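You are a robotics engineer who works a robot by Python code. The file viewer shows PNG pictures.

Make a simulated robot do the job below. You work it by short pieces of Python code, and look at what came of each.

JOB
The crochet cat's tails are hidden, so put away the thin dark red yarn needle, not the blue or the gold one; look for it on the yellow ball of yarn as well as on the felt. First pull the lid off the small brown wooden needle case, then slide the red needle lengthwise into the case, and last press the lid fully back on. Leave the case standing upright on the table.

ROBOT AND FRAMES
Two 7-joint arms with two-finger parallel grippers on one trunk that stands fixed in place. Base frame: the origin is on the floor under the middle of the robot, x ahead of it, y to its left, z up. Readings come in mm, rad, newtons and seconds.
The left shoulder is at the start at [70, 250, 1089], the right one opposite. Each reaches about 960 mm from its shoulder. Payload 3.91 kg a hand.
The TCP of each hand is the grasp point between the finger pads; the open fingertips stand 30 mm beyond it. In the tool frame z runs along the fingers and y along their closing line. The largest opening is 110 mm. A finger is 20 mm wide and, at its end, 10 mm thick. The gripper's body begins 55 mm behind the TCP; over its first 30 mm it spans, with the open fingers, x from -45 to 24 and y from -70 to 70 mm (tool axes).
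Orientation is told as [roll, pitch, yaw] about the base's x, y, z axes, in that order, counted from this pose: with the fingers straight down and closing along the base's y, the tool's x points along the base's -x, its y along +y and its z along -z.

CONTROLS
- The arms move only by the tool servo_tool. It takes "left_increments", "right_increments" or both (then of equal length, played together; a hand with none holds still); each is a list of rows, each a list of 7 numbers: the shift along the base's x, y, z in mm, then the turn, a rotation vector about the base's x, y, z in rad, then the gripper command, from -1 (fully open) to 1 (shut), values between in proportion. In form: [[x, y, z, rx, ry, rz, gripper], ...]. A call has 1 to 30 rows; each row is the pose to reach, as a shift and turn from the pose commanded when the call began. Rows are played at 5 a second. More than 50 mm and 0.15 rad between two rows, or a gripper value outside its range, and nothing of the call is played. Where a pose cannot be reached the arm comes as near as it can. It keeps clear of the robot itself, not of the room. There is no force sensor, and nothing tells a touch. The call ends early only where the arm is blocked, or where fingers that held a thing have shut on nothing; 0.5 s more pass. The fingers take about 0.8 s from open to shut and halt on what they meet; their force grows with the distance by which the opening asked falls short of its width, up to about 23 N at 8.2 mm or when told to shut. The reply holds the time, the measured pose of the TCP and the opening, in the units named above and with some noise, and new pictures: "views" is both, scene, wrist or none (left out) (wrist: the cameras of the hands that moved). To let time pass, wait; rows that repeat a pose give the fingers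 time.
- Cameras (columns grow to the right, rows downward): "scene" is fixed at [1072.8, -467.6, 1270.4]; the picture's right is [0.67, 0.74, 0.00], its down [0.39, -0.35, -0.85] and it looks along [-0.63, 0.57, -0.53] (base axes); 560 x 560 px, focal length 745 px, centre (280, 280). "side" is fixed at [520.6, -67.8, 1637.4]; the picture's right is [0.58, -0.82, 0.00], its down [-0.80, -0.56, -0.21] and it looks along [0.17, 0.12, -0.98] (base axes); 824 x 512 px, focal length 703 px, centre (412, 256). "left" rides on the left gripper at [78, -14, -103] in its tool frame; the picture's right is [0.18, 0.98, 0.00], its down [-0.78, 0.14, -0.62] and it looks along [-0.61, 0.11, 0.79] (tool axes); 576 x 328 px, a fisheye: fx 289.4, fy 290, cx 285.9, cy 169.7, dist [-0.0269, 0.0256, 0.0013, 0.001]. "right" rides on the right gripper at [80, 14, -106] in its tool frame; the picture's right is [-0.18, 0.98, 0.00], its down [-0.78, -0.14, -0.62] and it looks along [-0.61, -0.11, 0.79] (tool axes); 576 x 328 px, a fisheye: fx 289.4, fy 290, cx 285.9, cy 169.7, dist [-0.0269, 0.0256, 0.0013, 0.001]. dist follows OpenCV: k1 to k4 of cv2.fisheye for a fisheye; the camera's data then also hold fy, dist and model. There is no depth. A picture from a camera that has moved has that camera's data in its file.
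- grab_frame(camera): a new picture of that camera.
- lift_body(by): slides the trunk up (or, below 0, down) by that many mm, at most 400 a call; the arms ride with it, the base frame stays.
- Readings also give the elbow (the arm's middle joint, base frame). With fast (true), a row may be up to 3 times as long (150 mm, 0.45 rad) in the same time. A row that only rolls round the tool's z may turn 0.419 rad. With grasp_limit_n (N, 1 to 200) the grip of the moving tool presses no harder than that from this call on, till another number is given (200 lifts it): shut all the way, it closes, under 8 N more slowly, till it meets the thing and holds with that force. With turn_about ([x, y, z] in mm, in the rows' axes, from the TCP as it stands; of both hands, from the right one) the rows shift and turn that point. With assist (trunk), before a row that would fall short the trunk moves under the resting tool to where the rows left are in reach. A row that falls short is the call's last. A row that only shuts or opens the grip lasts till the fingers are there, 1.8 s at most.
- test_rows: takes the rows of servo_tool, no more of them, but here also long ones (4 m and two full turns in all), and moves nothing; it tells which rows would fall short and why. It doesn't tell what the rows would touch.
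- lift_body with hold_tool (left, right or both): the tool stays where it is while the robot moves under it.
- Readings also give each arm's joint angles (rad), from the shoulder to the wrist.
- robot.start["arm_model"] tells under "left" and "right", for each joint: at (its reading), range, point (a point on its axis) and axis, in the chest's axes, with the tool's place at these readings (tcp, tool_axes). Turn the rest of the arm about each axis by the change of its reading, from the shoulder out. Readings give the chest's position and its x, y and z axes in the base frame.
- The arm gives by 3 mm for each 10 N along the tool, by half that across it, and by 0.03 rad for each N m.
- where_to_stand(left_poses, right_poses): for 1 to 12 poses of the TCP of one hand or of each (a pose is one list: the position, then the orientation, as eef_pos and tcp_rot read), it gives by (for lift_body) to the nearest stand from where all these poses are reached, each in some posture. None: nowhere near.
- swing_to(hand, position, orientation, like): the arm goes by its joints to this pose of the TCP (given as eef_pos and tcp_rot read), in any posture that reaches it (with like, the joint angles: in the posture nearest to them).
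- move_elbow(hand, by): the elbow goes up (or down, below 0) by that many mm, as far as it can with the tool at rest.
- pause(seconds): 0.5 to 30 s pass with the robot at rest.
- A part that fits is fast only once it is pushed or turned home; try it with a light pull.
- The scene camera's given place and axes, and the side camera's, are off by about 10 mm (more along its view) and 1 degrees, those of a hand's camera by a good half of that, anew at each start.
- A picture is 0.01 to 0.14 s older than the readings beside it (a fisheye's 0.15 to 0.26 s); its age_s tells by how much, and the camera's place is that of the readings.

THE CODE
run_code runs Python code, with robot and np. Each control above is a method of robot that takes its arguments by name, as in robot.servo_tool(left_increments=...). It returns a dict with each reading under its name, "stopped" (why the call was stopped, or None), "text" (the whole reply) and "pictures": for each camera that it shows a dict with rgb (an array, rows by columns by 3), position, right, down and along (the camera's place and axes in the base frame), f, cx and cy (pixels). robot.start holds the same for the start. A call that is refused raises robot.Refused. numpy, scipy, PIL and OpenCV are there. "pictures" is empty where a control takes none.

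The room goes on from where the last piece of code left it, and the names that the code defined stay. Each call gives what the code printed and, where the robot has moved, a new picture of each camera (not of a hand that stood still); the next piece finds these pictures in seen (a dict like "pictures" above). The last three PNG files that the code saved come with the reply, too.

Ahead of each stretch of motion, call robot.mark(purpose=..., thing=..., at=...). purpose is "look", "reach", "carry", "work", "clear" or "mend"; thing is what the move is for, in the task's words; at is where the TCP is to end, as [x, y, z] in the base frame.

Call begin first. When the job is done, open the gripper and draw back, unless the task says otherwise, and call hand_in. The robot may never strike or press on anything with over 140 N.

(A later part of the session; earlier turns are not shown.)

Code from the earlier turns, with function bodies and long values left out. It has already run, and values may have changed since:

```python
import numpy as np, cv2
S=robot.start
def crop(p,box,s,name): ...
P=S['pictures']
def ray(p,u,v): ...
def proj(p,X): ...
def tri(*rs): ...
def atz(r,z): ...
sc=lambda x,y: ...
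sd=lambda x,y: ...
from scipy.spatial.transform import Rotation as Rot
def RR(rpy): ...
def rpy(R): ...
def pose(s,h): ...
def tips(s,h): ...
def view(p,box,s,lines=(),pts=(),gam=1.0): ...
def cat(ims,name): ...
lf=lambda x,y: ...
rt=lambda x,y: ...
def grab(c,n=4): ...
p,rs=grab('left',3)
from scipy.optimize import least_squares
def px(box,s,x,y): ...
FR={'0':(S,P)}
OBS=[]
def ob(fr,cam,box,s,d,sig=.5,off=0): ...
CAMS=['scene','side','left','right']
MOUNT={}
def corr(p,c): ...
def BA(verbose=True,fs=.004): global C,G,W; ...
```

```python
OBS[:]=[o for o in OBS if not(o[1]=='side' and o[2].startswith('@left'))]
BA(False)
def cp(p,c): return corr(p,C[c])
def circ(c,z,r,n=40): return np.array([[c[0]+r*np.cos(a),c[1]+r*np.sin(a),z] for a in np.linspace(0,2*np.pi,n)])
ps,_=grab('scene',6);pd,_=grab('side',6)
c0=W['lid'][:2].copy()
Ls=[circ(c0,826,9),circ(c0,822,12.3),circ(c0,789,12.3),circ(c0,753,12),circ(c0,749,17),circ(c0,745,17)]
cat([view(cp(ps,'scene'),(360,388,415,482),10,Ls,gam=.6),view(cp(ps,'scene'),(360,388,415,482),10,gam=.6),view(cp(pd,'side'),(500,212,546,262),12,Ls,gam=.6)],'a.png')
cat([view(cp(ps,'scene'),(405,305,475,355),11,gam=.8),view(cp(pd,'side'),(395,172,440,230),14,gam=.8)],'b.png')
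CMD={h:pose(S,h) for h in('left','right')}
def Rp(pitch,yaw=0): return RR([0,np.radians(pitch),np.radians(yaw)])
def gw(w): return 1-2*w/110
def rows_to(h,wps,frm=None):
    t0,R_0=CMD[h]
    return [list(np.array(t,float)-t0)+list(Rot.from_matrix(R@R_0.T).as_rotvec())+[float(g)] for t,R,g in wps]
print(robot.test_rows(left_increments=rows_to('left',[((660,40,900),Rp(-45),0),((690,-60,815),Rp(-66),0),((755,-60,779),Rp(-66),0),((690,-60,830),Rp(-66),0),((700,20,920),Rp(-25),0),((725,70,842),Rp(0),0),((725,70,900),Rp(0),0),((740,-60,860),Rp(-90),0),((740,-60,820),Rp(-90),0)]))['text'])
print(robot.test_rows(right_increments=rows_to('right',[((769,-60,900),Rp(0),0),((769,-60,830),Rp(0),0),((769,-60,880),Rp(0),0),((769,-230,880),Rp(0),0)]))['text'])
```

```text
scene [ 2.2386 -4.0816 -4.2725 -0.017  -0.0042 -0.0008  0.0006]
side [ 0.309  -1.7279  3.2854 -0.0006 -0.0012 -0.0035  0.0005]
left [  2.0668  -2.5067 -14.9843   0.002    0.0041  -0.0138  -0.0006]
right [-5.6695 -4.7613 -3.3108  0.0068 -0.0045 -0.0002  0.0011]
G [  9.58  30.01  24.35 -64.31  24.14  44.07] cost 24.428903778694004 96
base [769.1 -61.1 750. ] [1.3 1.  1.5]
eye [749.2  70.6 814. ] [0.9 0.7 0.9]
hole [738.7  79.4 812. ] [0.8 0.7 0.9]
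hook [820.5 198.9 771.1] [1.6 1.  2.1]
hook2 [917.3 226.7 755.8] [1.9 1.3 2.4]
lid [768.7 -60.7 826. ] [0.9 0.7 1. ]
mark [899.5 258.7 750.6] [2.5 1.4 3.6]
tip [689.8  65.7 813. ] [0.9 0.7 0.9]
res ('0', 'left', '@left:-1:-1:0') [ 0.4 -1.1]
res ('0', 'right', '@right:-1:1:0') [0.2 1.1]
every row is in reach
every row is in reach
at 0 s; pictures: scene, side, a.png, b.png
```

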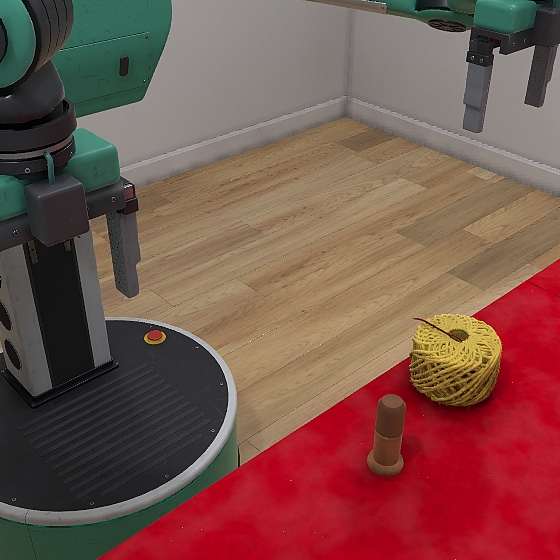

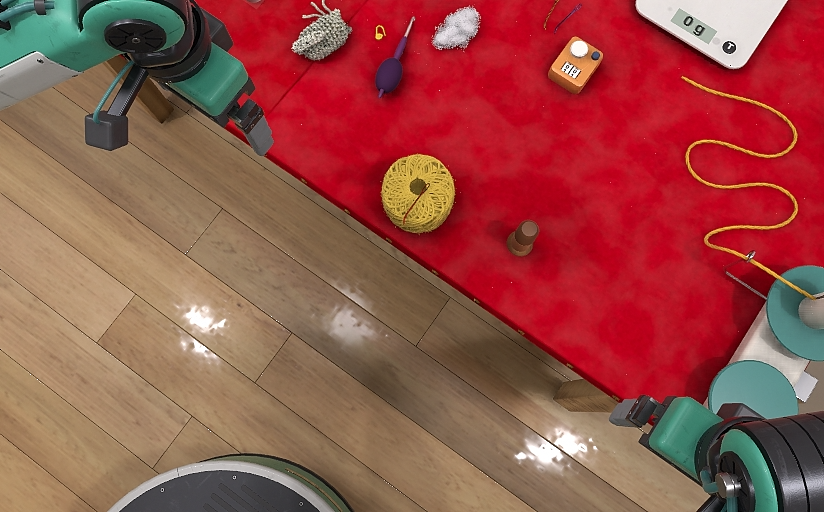

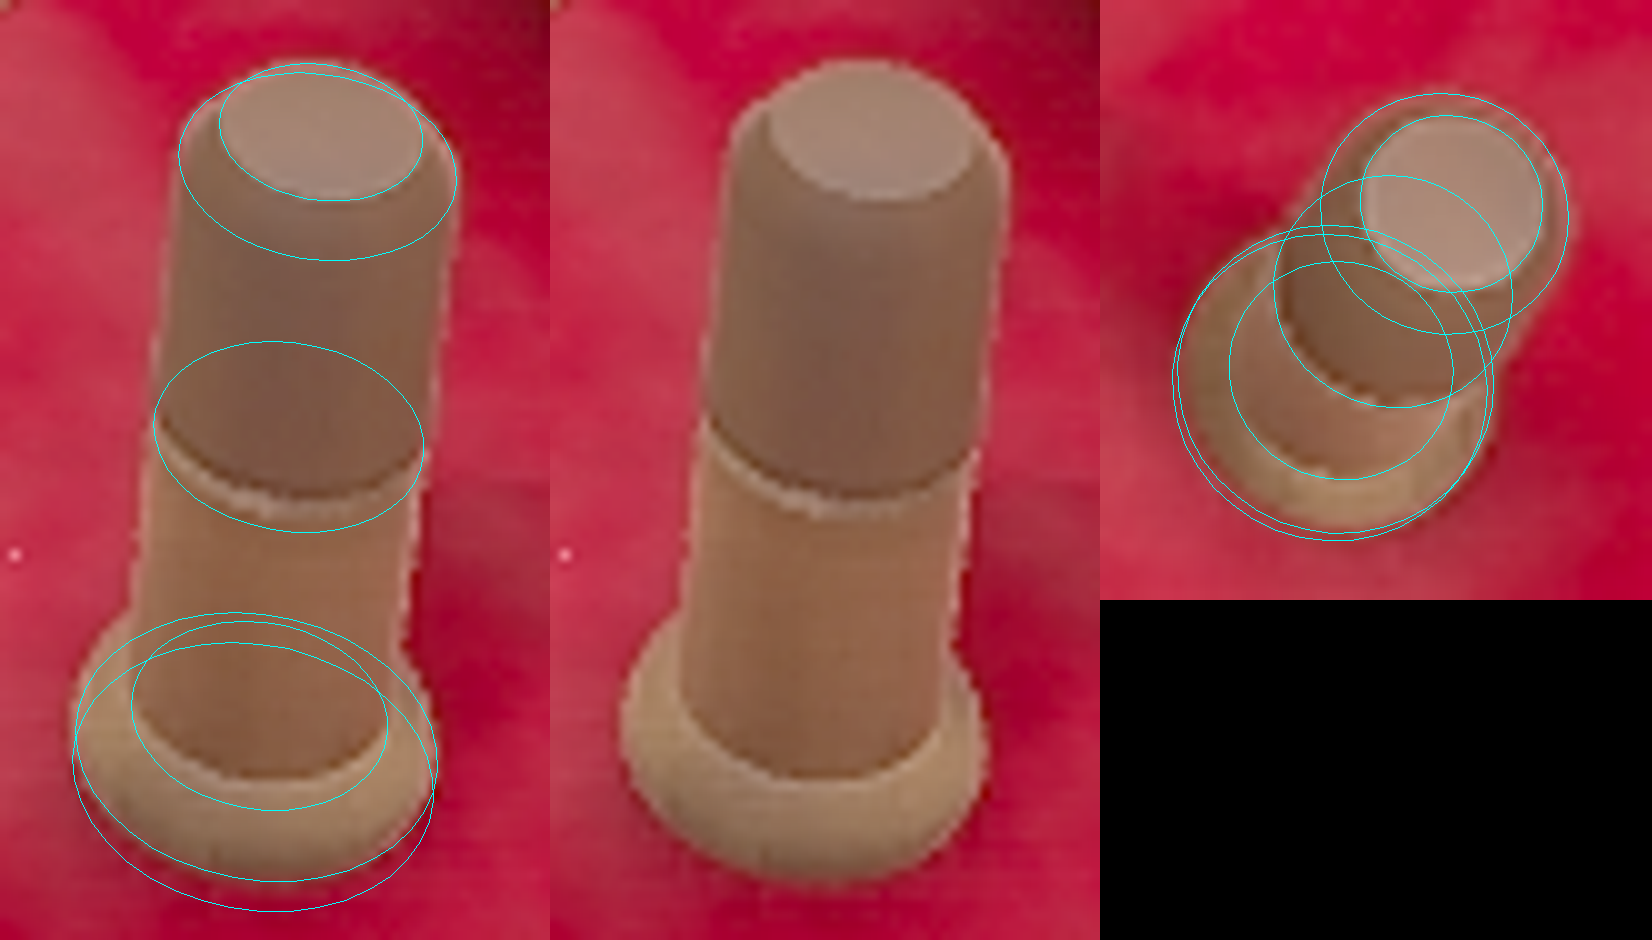

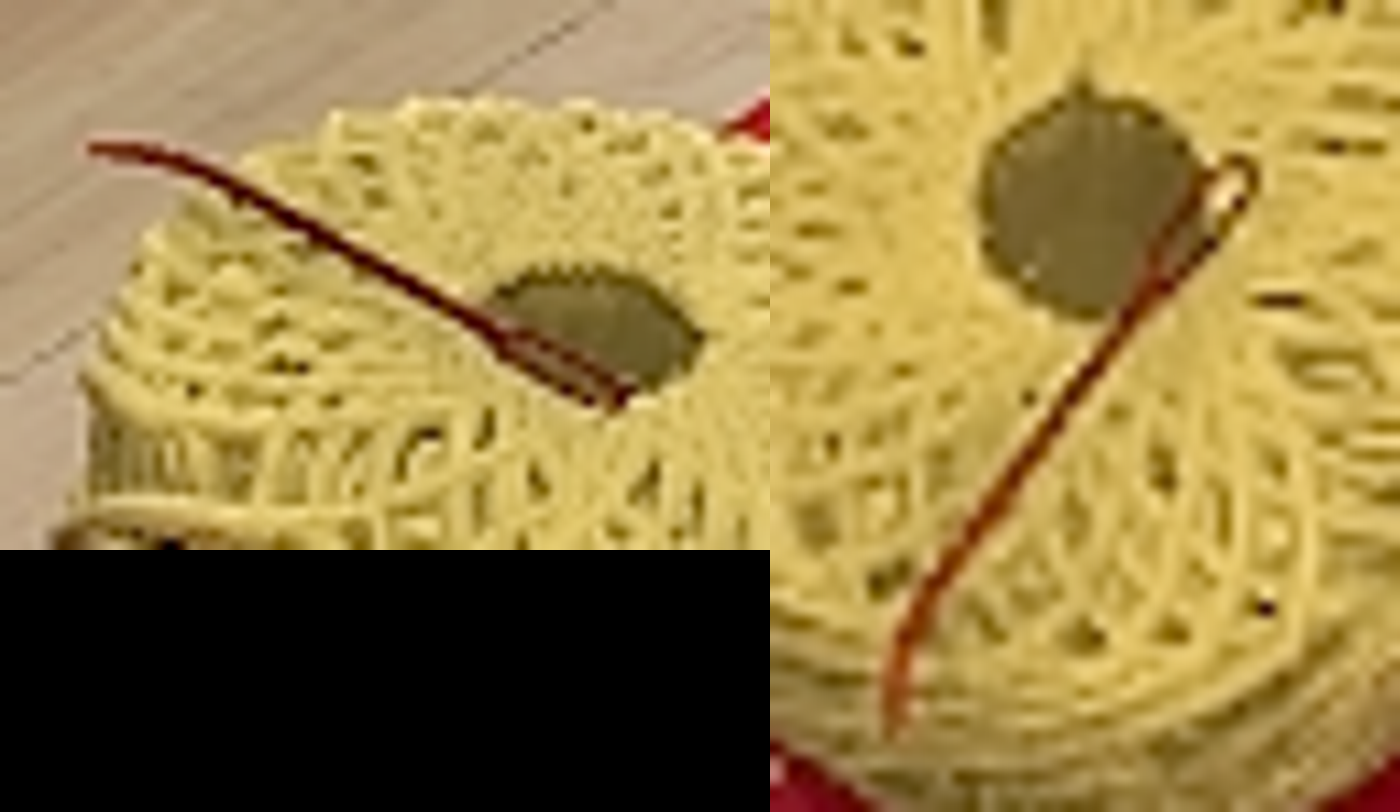

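```python
from scipy.interpolate import CubicSpline,PchipInterpolator
GR={'left':-1.,'right':-1.}
def path(h,wps,n):
    t0,R_0=CMD[h]
    K=np.array([[0,0,0,0,0,0,GR[h]]]+rows_to(h,wps))
    d=np.r_[0,np.cumsum(np.sqrt(np.sum(np.diff(K[:,:3],axis=0)**2,1)+np.sum((200*np.diff(K[:,3:6],axis=0))**2,1))+1e-3)]
    u=np.arange(1,n+1)/n;s=.35*u+.65*(.5-.5*np.cos(np.pi*u))
    return PchipInterpolator(d/d[-1],K)(s)
def go(n,left=None,right=None,views='both',**kw):
    a={}
    for h,w in(('left',left),('right',right)):
        if w is not None:
            r=path(h,w,n);r[:,6]=r[:,6].clip(-1,1);a[h+'_increments']=r.tolist()
    global last
    last=robot.servo_tool(views=views,**a,**kw)
    for h,w in(('left',left),('right',right)):
        if w is not None: CMD[h]=(np.array(w[-1][0],float),w[-1][1]);GR[h]=w[-1][2]
    print('t',last['time'],'stopped',last['stopped'])
    for h in('left','right'):print(h,'cmd',CMD[h][0].round(1),rpy(CMD[h][1]).round(3),'read',last[h+'_eef_pos'],last[h+'_tcp_rot'],last[h+'_width'])
    return last
def snap(name):
    FR[name]=(last,{c:grab(c,3)[0] for c in CAMS}); return {c:cp(FR[name][1][c],c) for c in CAMS}
RL=Rp(-66)
robot.mark(purpose='reach',thing='needle case (left hand) and its lid (right hand)',at=[756,-61,782])
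go(16,left=[((672,0,880),Rp(-50),gw(70)),((715,-60.7,800),RL,gw(55))],right=[((745,-100,920),Rp(0),gw(65)),((768.7,-60.7,875),Rp(0),gw(50))])
print(last['text'])
Q=snap('1')
```

```text
t 4.7 stopped None
left cmd [715.  -60.7 800. ] [ 0.    -1.152  0.   ] read [714.8, -60.1, 800.1] [0.002, -1.153, 0.001] 55.1
right cmd [768.7 -60.7 875. ] [0. 0. 0.] read [767.9, -59.8, 877.1] [-0.001, -0.002, 0.0] 48.8
time: 4.7
left_eef_pos: [714.8, -60.1, 800.1]
left_tcp_rot: [0.002, -1.153, 0.001]
left_width: 55.1
left_joint angles: [1.213, 0.155, -1.649, 1.473, 0.044, -1.316, 1.639]
left_elbow: [442.4, 288.9, 947.6]
right_eef_pos: [767.9, -59.8, 877.1]
right_tcp_rot: [-0.001, -0.002, 0.0]
right_width: 48.8
right_joint angles: [1.487, 0.134, -1.435, 0.848, -1.721, 1.606, -2.435]
right_elbow: [466.9, -284.5, 1060.1]
left joints allow a turn about the tool's z of: [5.411, -2.269]
right joints allow a turn about the tool's z of: [5.411, -0.524]
trunk travel left (down, up): [-524.0, 416.0]
chest position: [5.8, 1.1, 1088.7]
chest axes: [[1.0, 0.0, -0.0049], [0.0, 1.0, 0.0001], [0.0049, -0.0001, 1.0]]
at 5 s; pictures: scene, right, left, side
```

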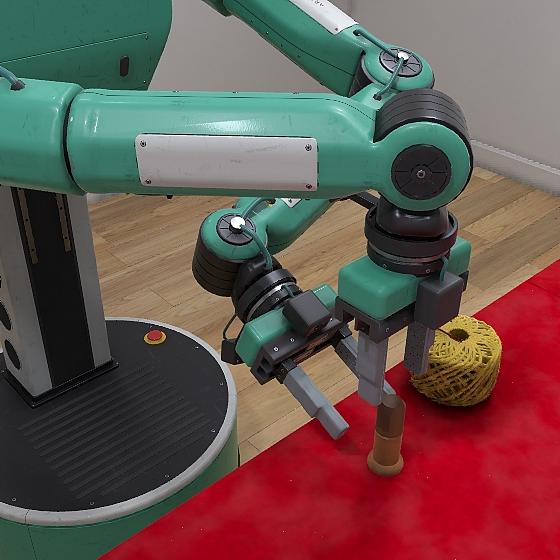

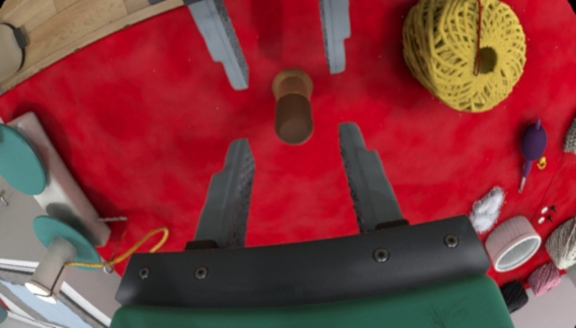

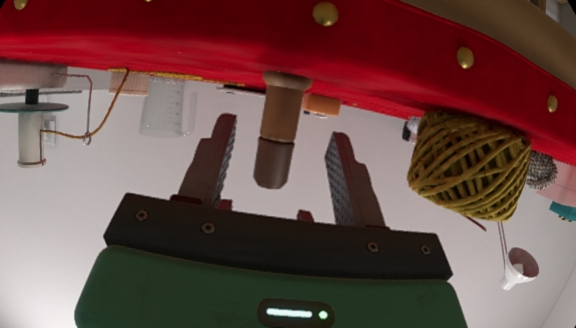

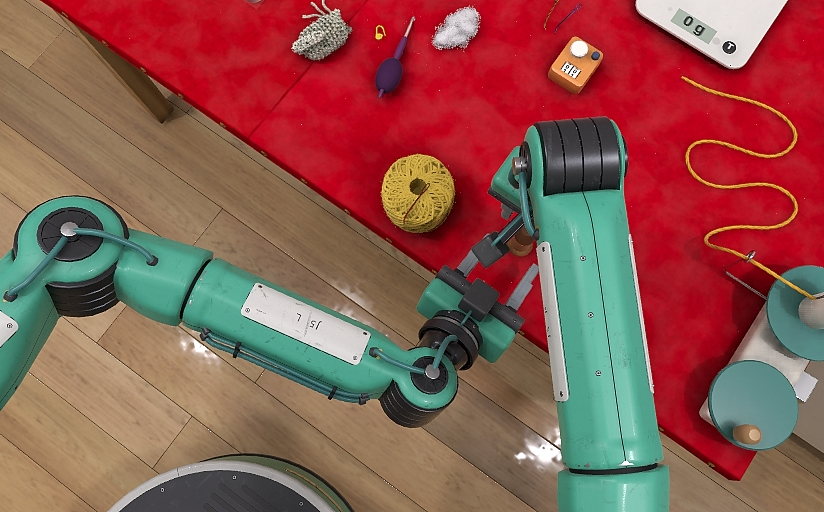

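```python
def case(c,dz=0): return [circ(c,826+dz,9),circ(c,822+dz,12.3),circ(c,793+dz,12.3),circ(c,757+dz,12),circ(c,750+dz,17)]
L=tips(last,'left')+tips(last,'right')+case(c0)
pts=[W[k] for k in W]
view(Q['right'],(205,45,385,185),8,L,gam=.6).save('a.png')
view(Q['left'],(200,60,380,230),7,L,gam=.5).save('b.png')
cat([view(Q['scene'],(315,345,445,485),7,L,gam=.6),view(Q['right'],(440,0,560,200),5,pts=pts,gam=.7)],'c.png')
for h in('left','right'):
    t,R=pose(last,h);p=FR['1'][1][h];print(R.T@(p['position']-t),MOUNT[h][0])
print({k:proj(Q['left'],W[k]).round(1) for k in('T3','T4','T5')})
```

```text
[  76.53890773  -13.36904626 -102.93689429] [  75.2328122   -14.15428948 -104.51071743]
[  78.99064174   15.79523388 -104.77403831] [  79.62730132   15.82059206 -105.64095679]
{'T3': array([557.6, 107. ]), 'T4': array([470.8,  59.9]), 'T5': array([325.7,  13. ])}
at 5 s; pictures: a.png, b.png, c.png
```

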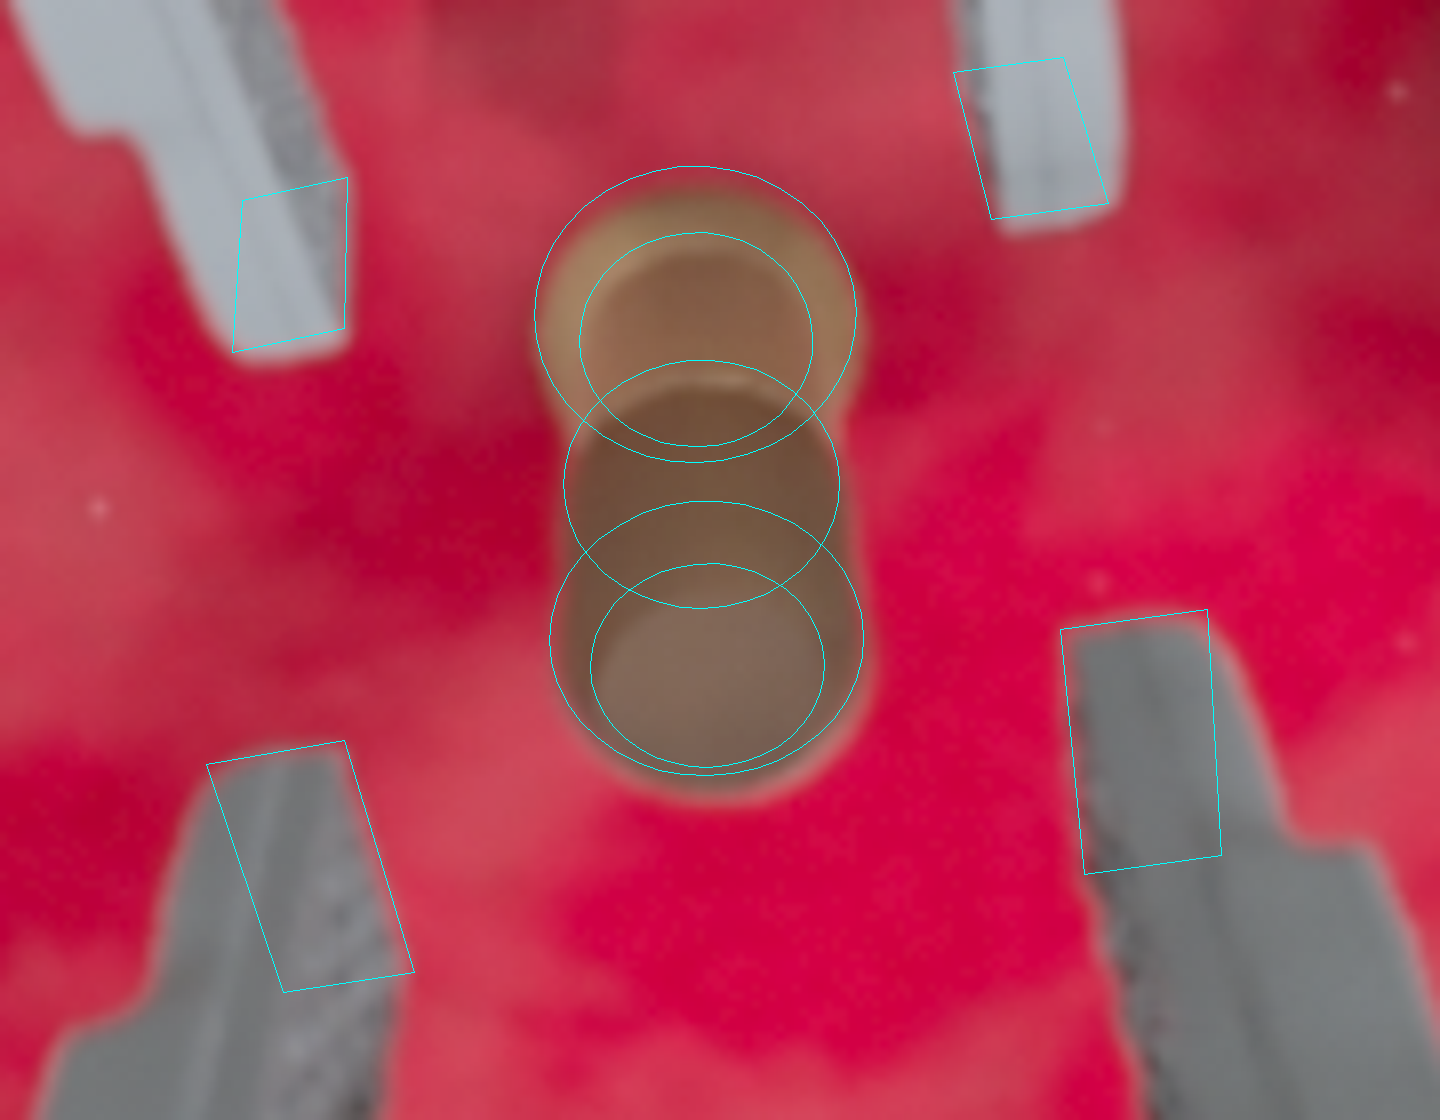

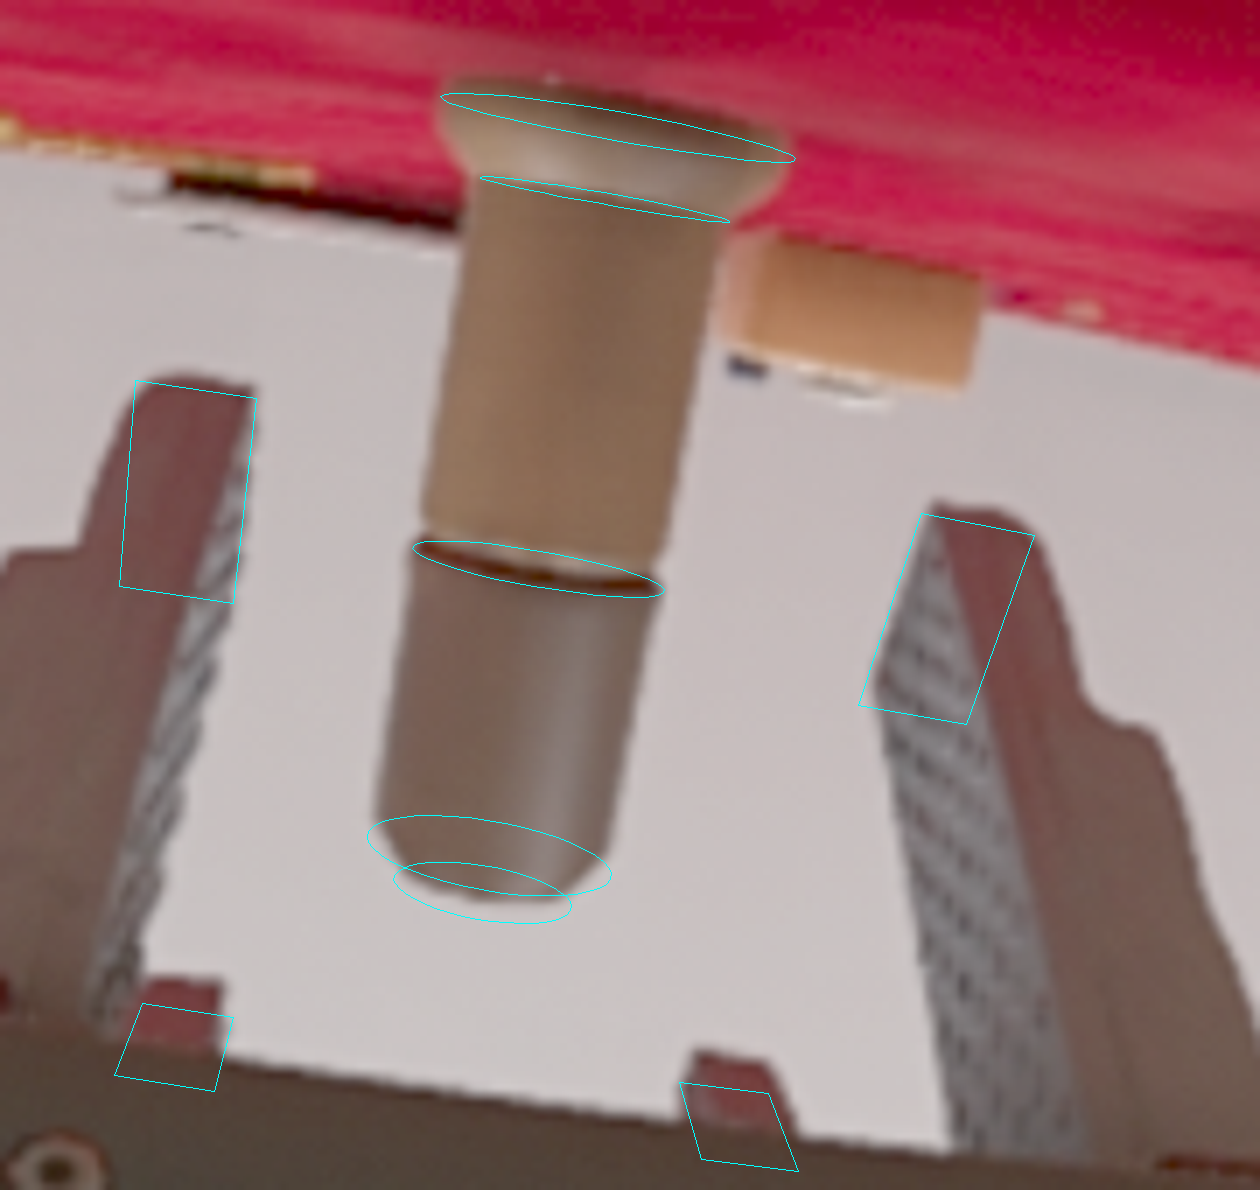

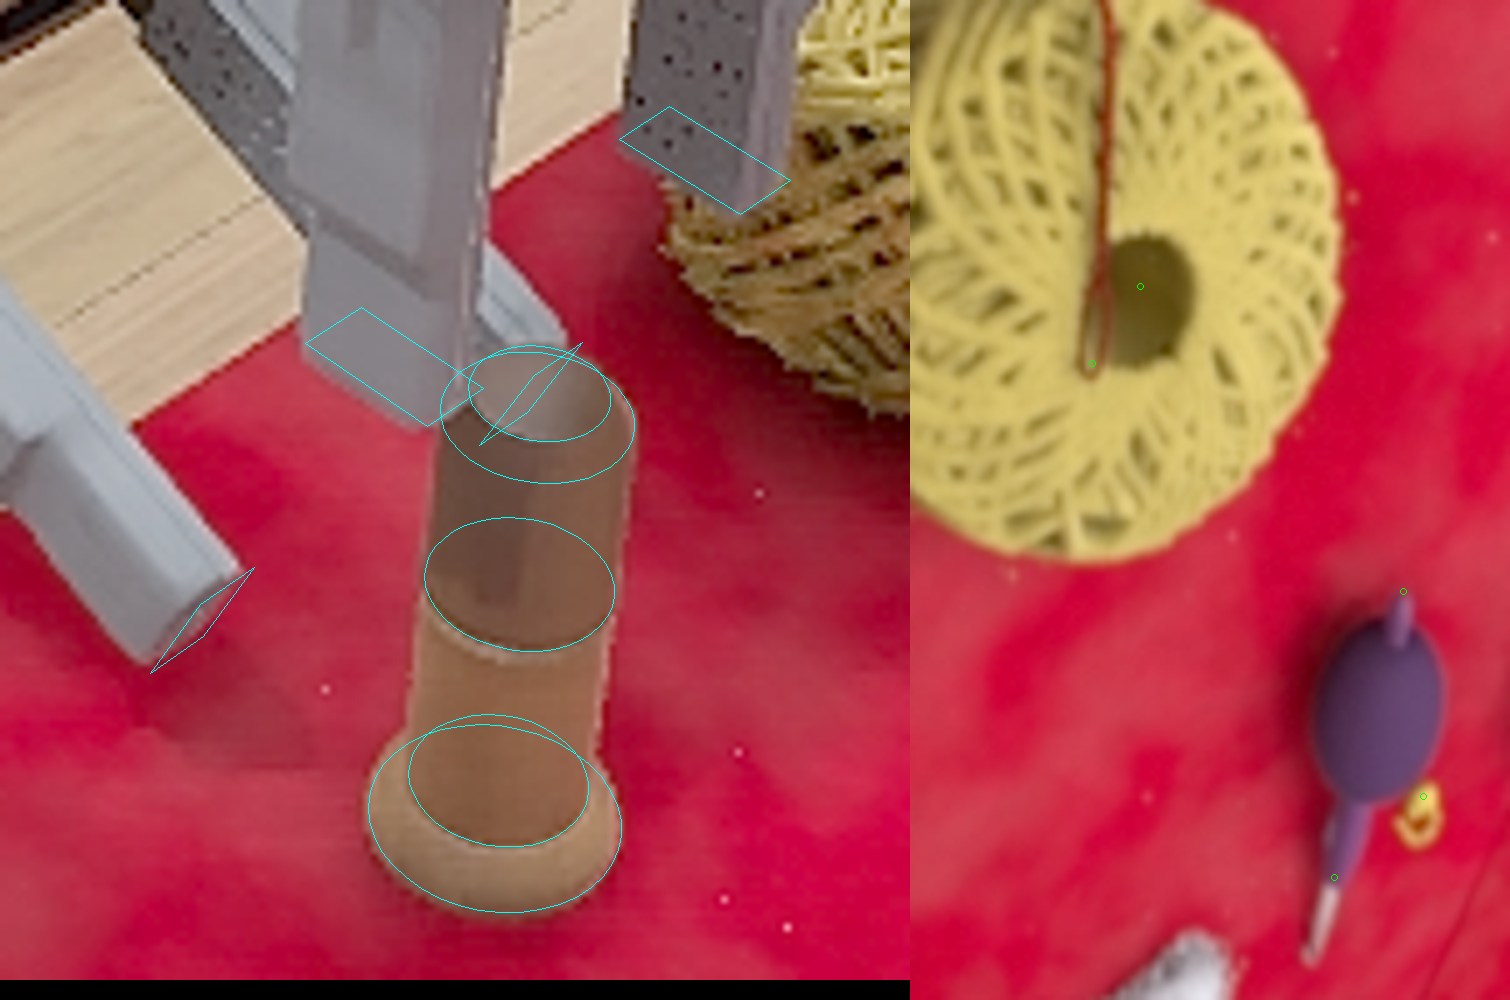

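```python
HL=np.array([756.5,-61.6,781.5]);HR=np.array([770.5,-61.3,829.])
robot.mark(purpose='reach',thing='needle case (left hand) and its lid (right hand)',at=HL.tolist())
go(6,left=[(HL,RL,gw(40))],right=[(HR,Rp(0),gw(38))],views='none')
Q=snap('2')
L=tips(last,'left')+tips(last,'right')+case(c0)
view(Q['right'],(215,60,385,230),7,L,gam=.6).save('a.png')
view(Q['left'],(200,70,380,230),7,L,gam=.5).save('b.png')
view(Q['scene'],(325,355,445,485),8,L,gam=.6).save('c.png')
```

```text
t 6.2 stopped None
left cmd [756.5 -61.6 781.5] [ 0.    -1.152  0.   ] read [757.4, -60.3, 782.3] [0.005, -1.149, 0.0] 39.9
right cmd [770.5 -61.3 829. ] [0. 0. 0.] read [769.9, -59.3, 829.8] [0.0, 0.004, 0.0] 38.2
at 6 s; pictures: scene, right, left, side, a.png, b.png, c.png
```

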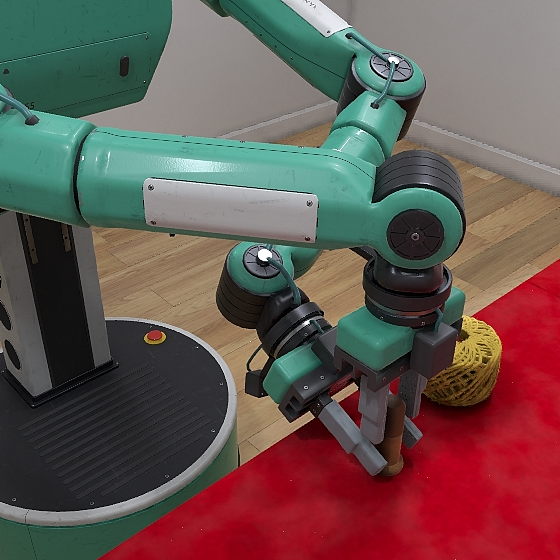

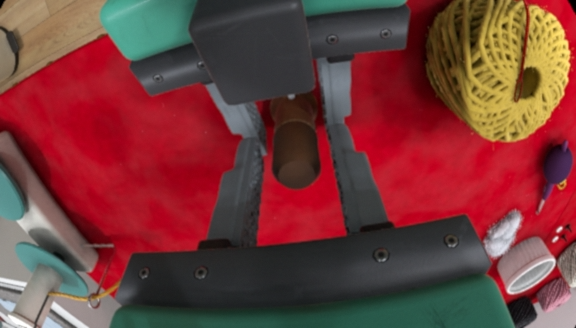

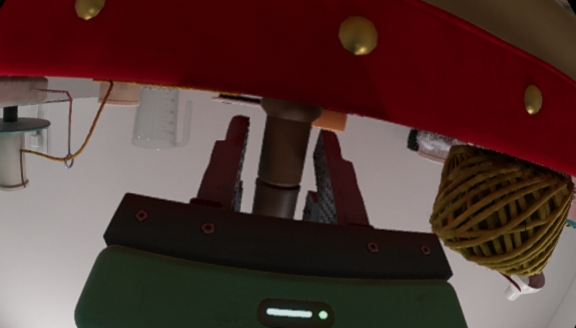

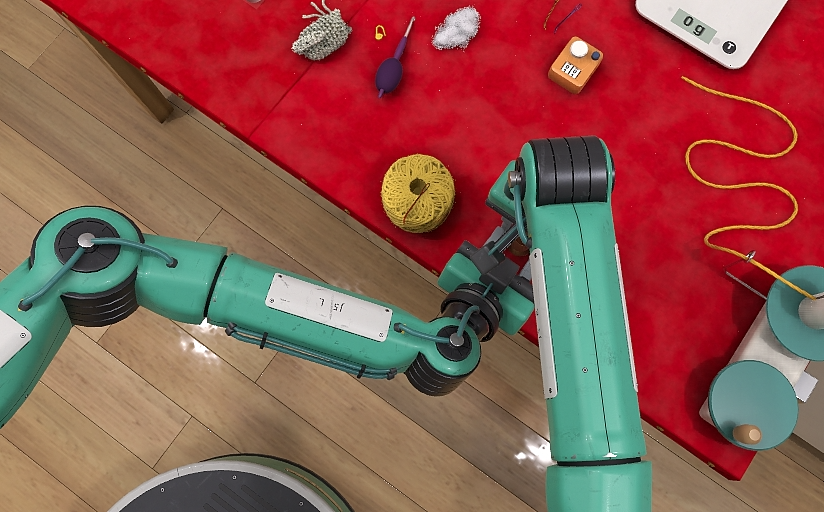

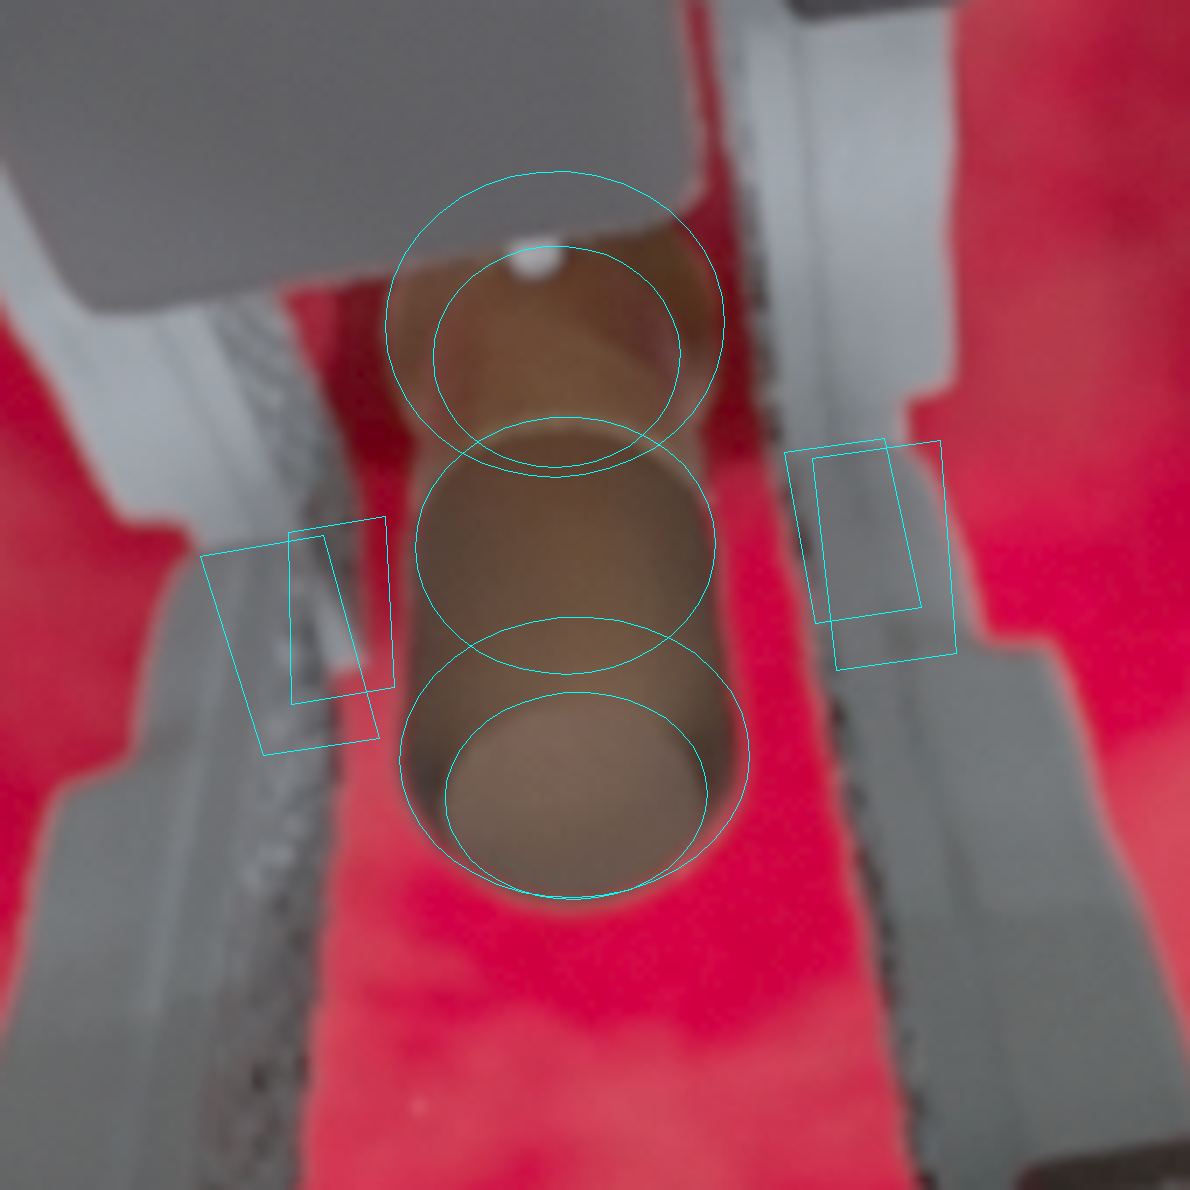

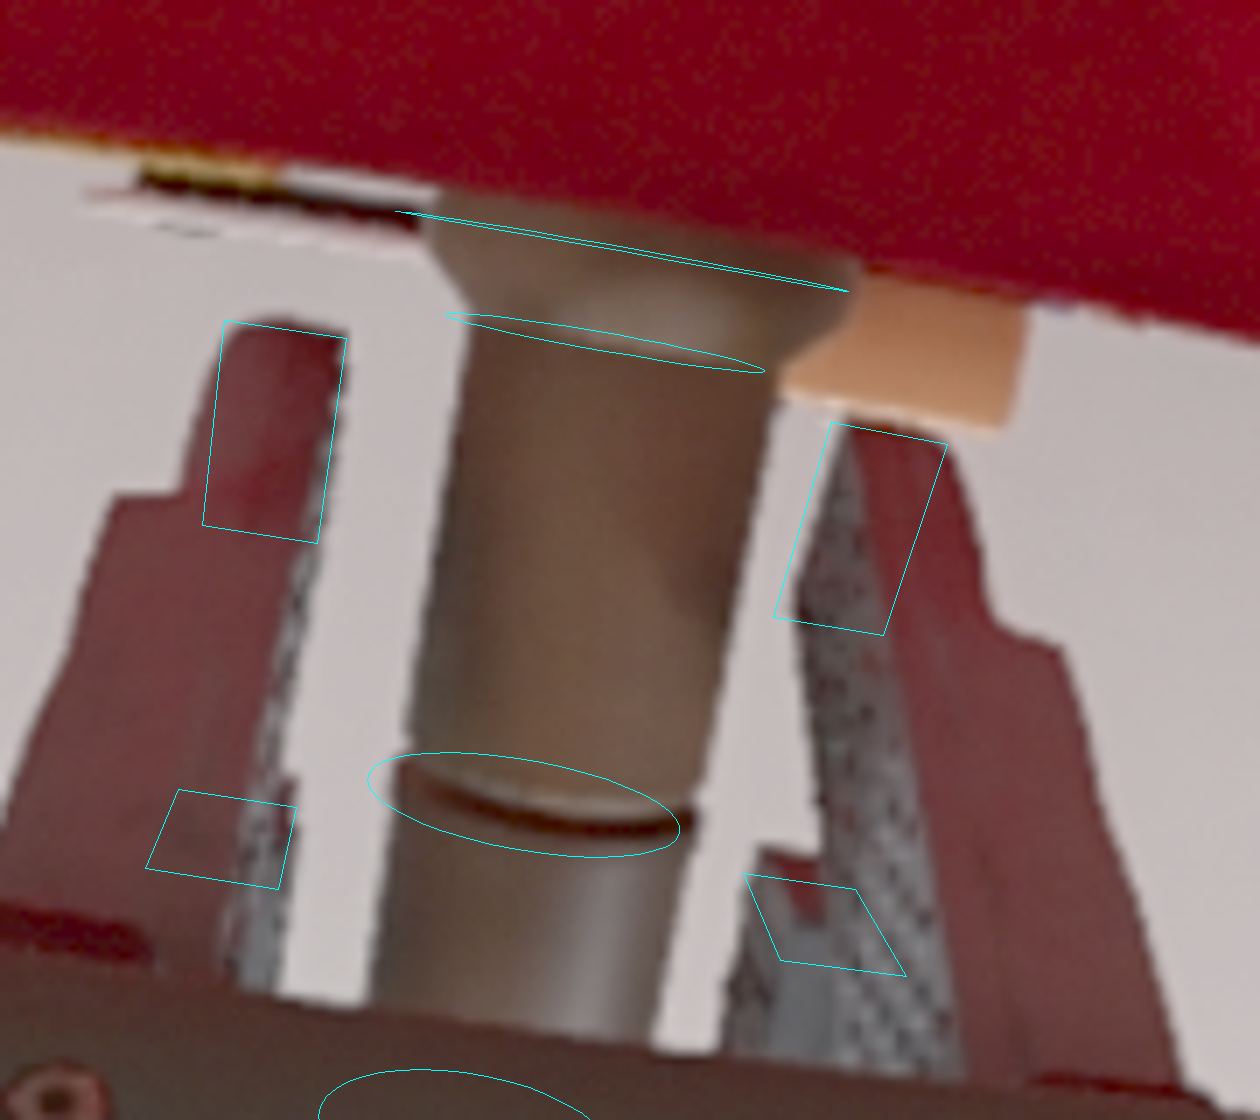

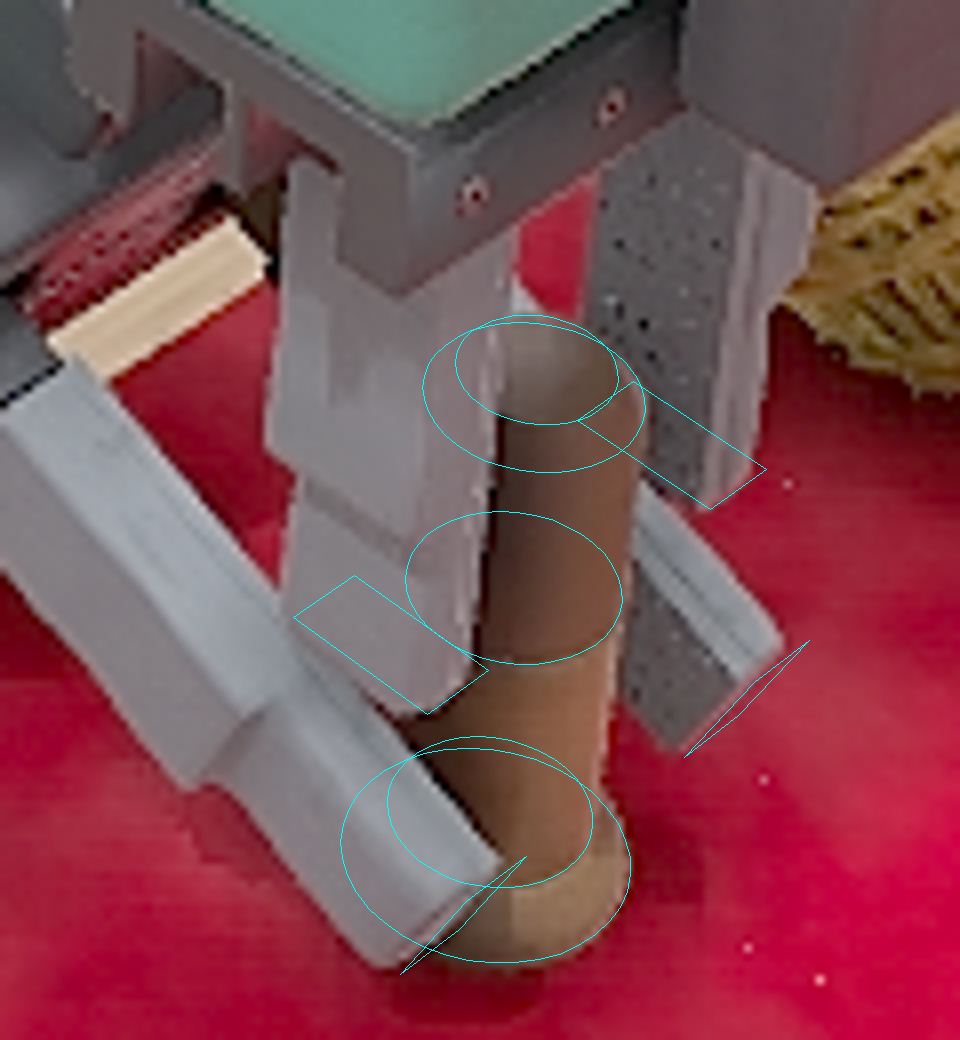

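```python
HL=np.array([756.5,-60.7,781.5]);HR=np.array([770.5,-61.8,829.])
def seq(left=None,right=None,views='none',**kw):
    global last
    a={h+'_increments':rows_to(h,w) for h,w in(('left',left),('right',right)) if w is not None}
    last=robot.servo_tool(views=views,**a,**kw)
    for h,w in(('left',left),('right',right)):
        if w is not None: CMD[h]=(np.array(w[-1][0],float),w[-1][1]);GR[h]=w[-1][2]
    print('t',last['time'],'stopped',last['stopped'])
    for h in('left','right'):print(h,'cmd',CMD[h][0].round(1),rpy(CMD[h][1]).round(3),'read',last[h+'_eef_pos'],last[h+'_tcp_rot'],last[h+'_width'])
seq(left=[(HL,RL,gw(w)) for w in(32,25,12,0)],right=[(HR,Rp(0),gw(w)) for w in(34,29,22,0)])
Q=snap('3')
L=case(c0)
view(Q['right'],(215,60,385,230),7,L,gam=.6).save('a.png')
view(Q['left'],(200,70,380,230),7,L,gam=.5).save('b.png')
view(Q['scene'],(325,355,445,485),8,L,gam=.6).save('c.png')
```

```text
t 7.8 stopped None
left cmd [756.5 -60.7 781.5] [ 0.    -1.152  0.   ] read [757.3, -59.3, 782.8] [-0.008, -1.153, 0.011] 24.4
right cmd [770.5 -61.8 829. ] [0. 0. 0.] read [769.7, -60.7, 830.4] [0.004, -0.004, -0.002] 25.1
at 8 s; pictures: scene, right, left, side, a.png, b.png, c.png
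```

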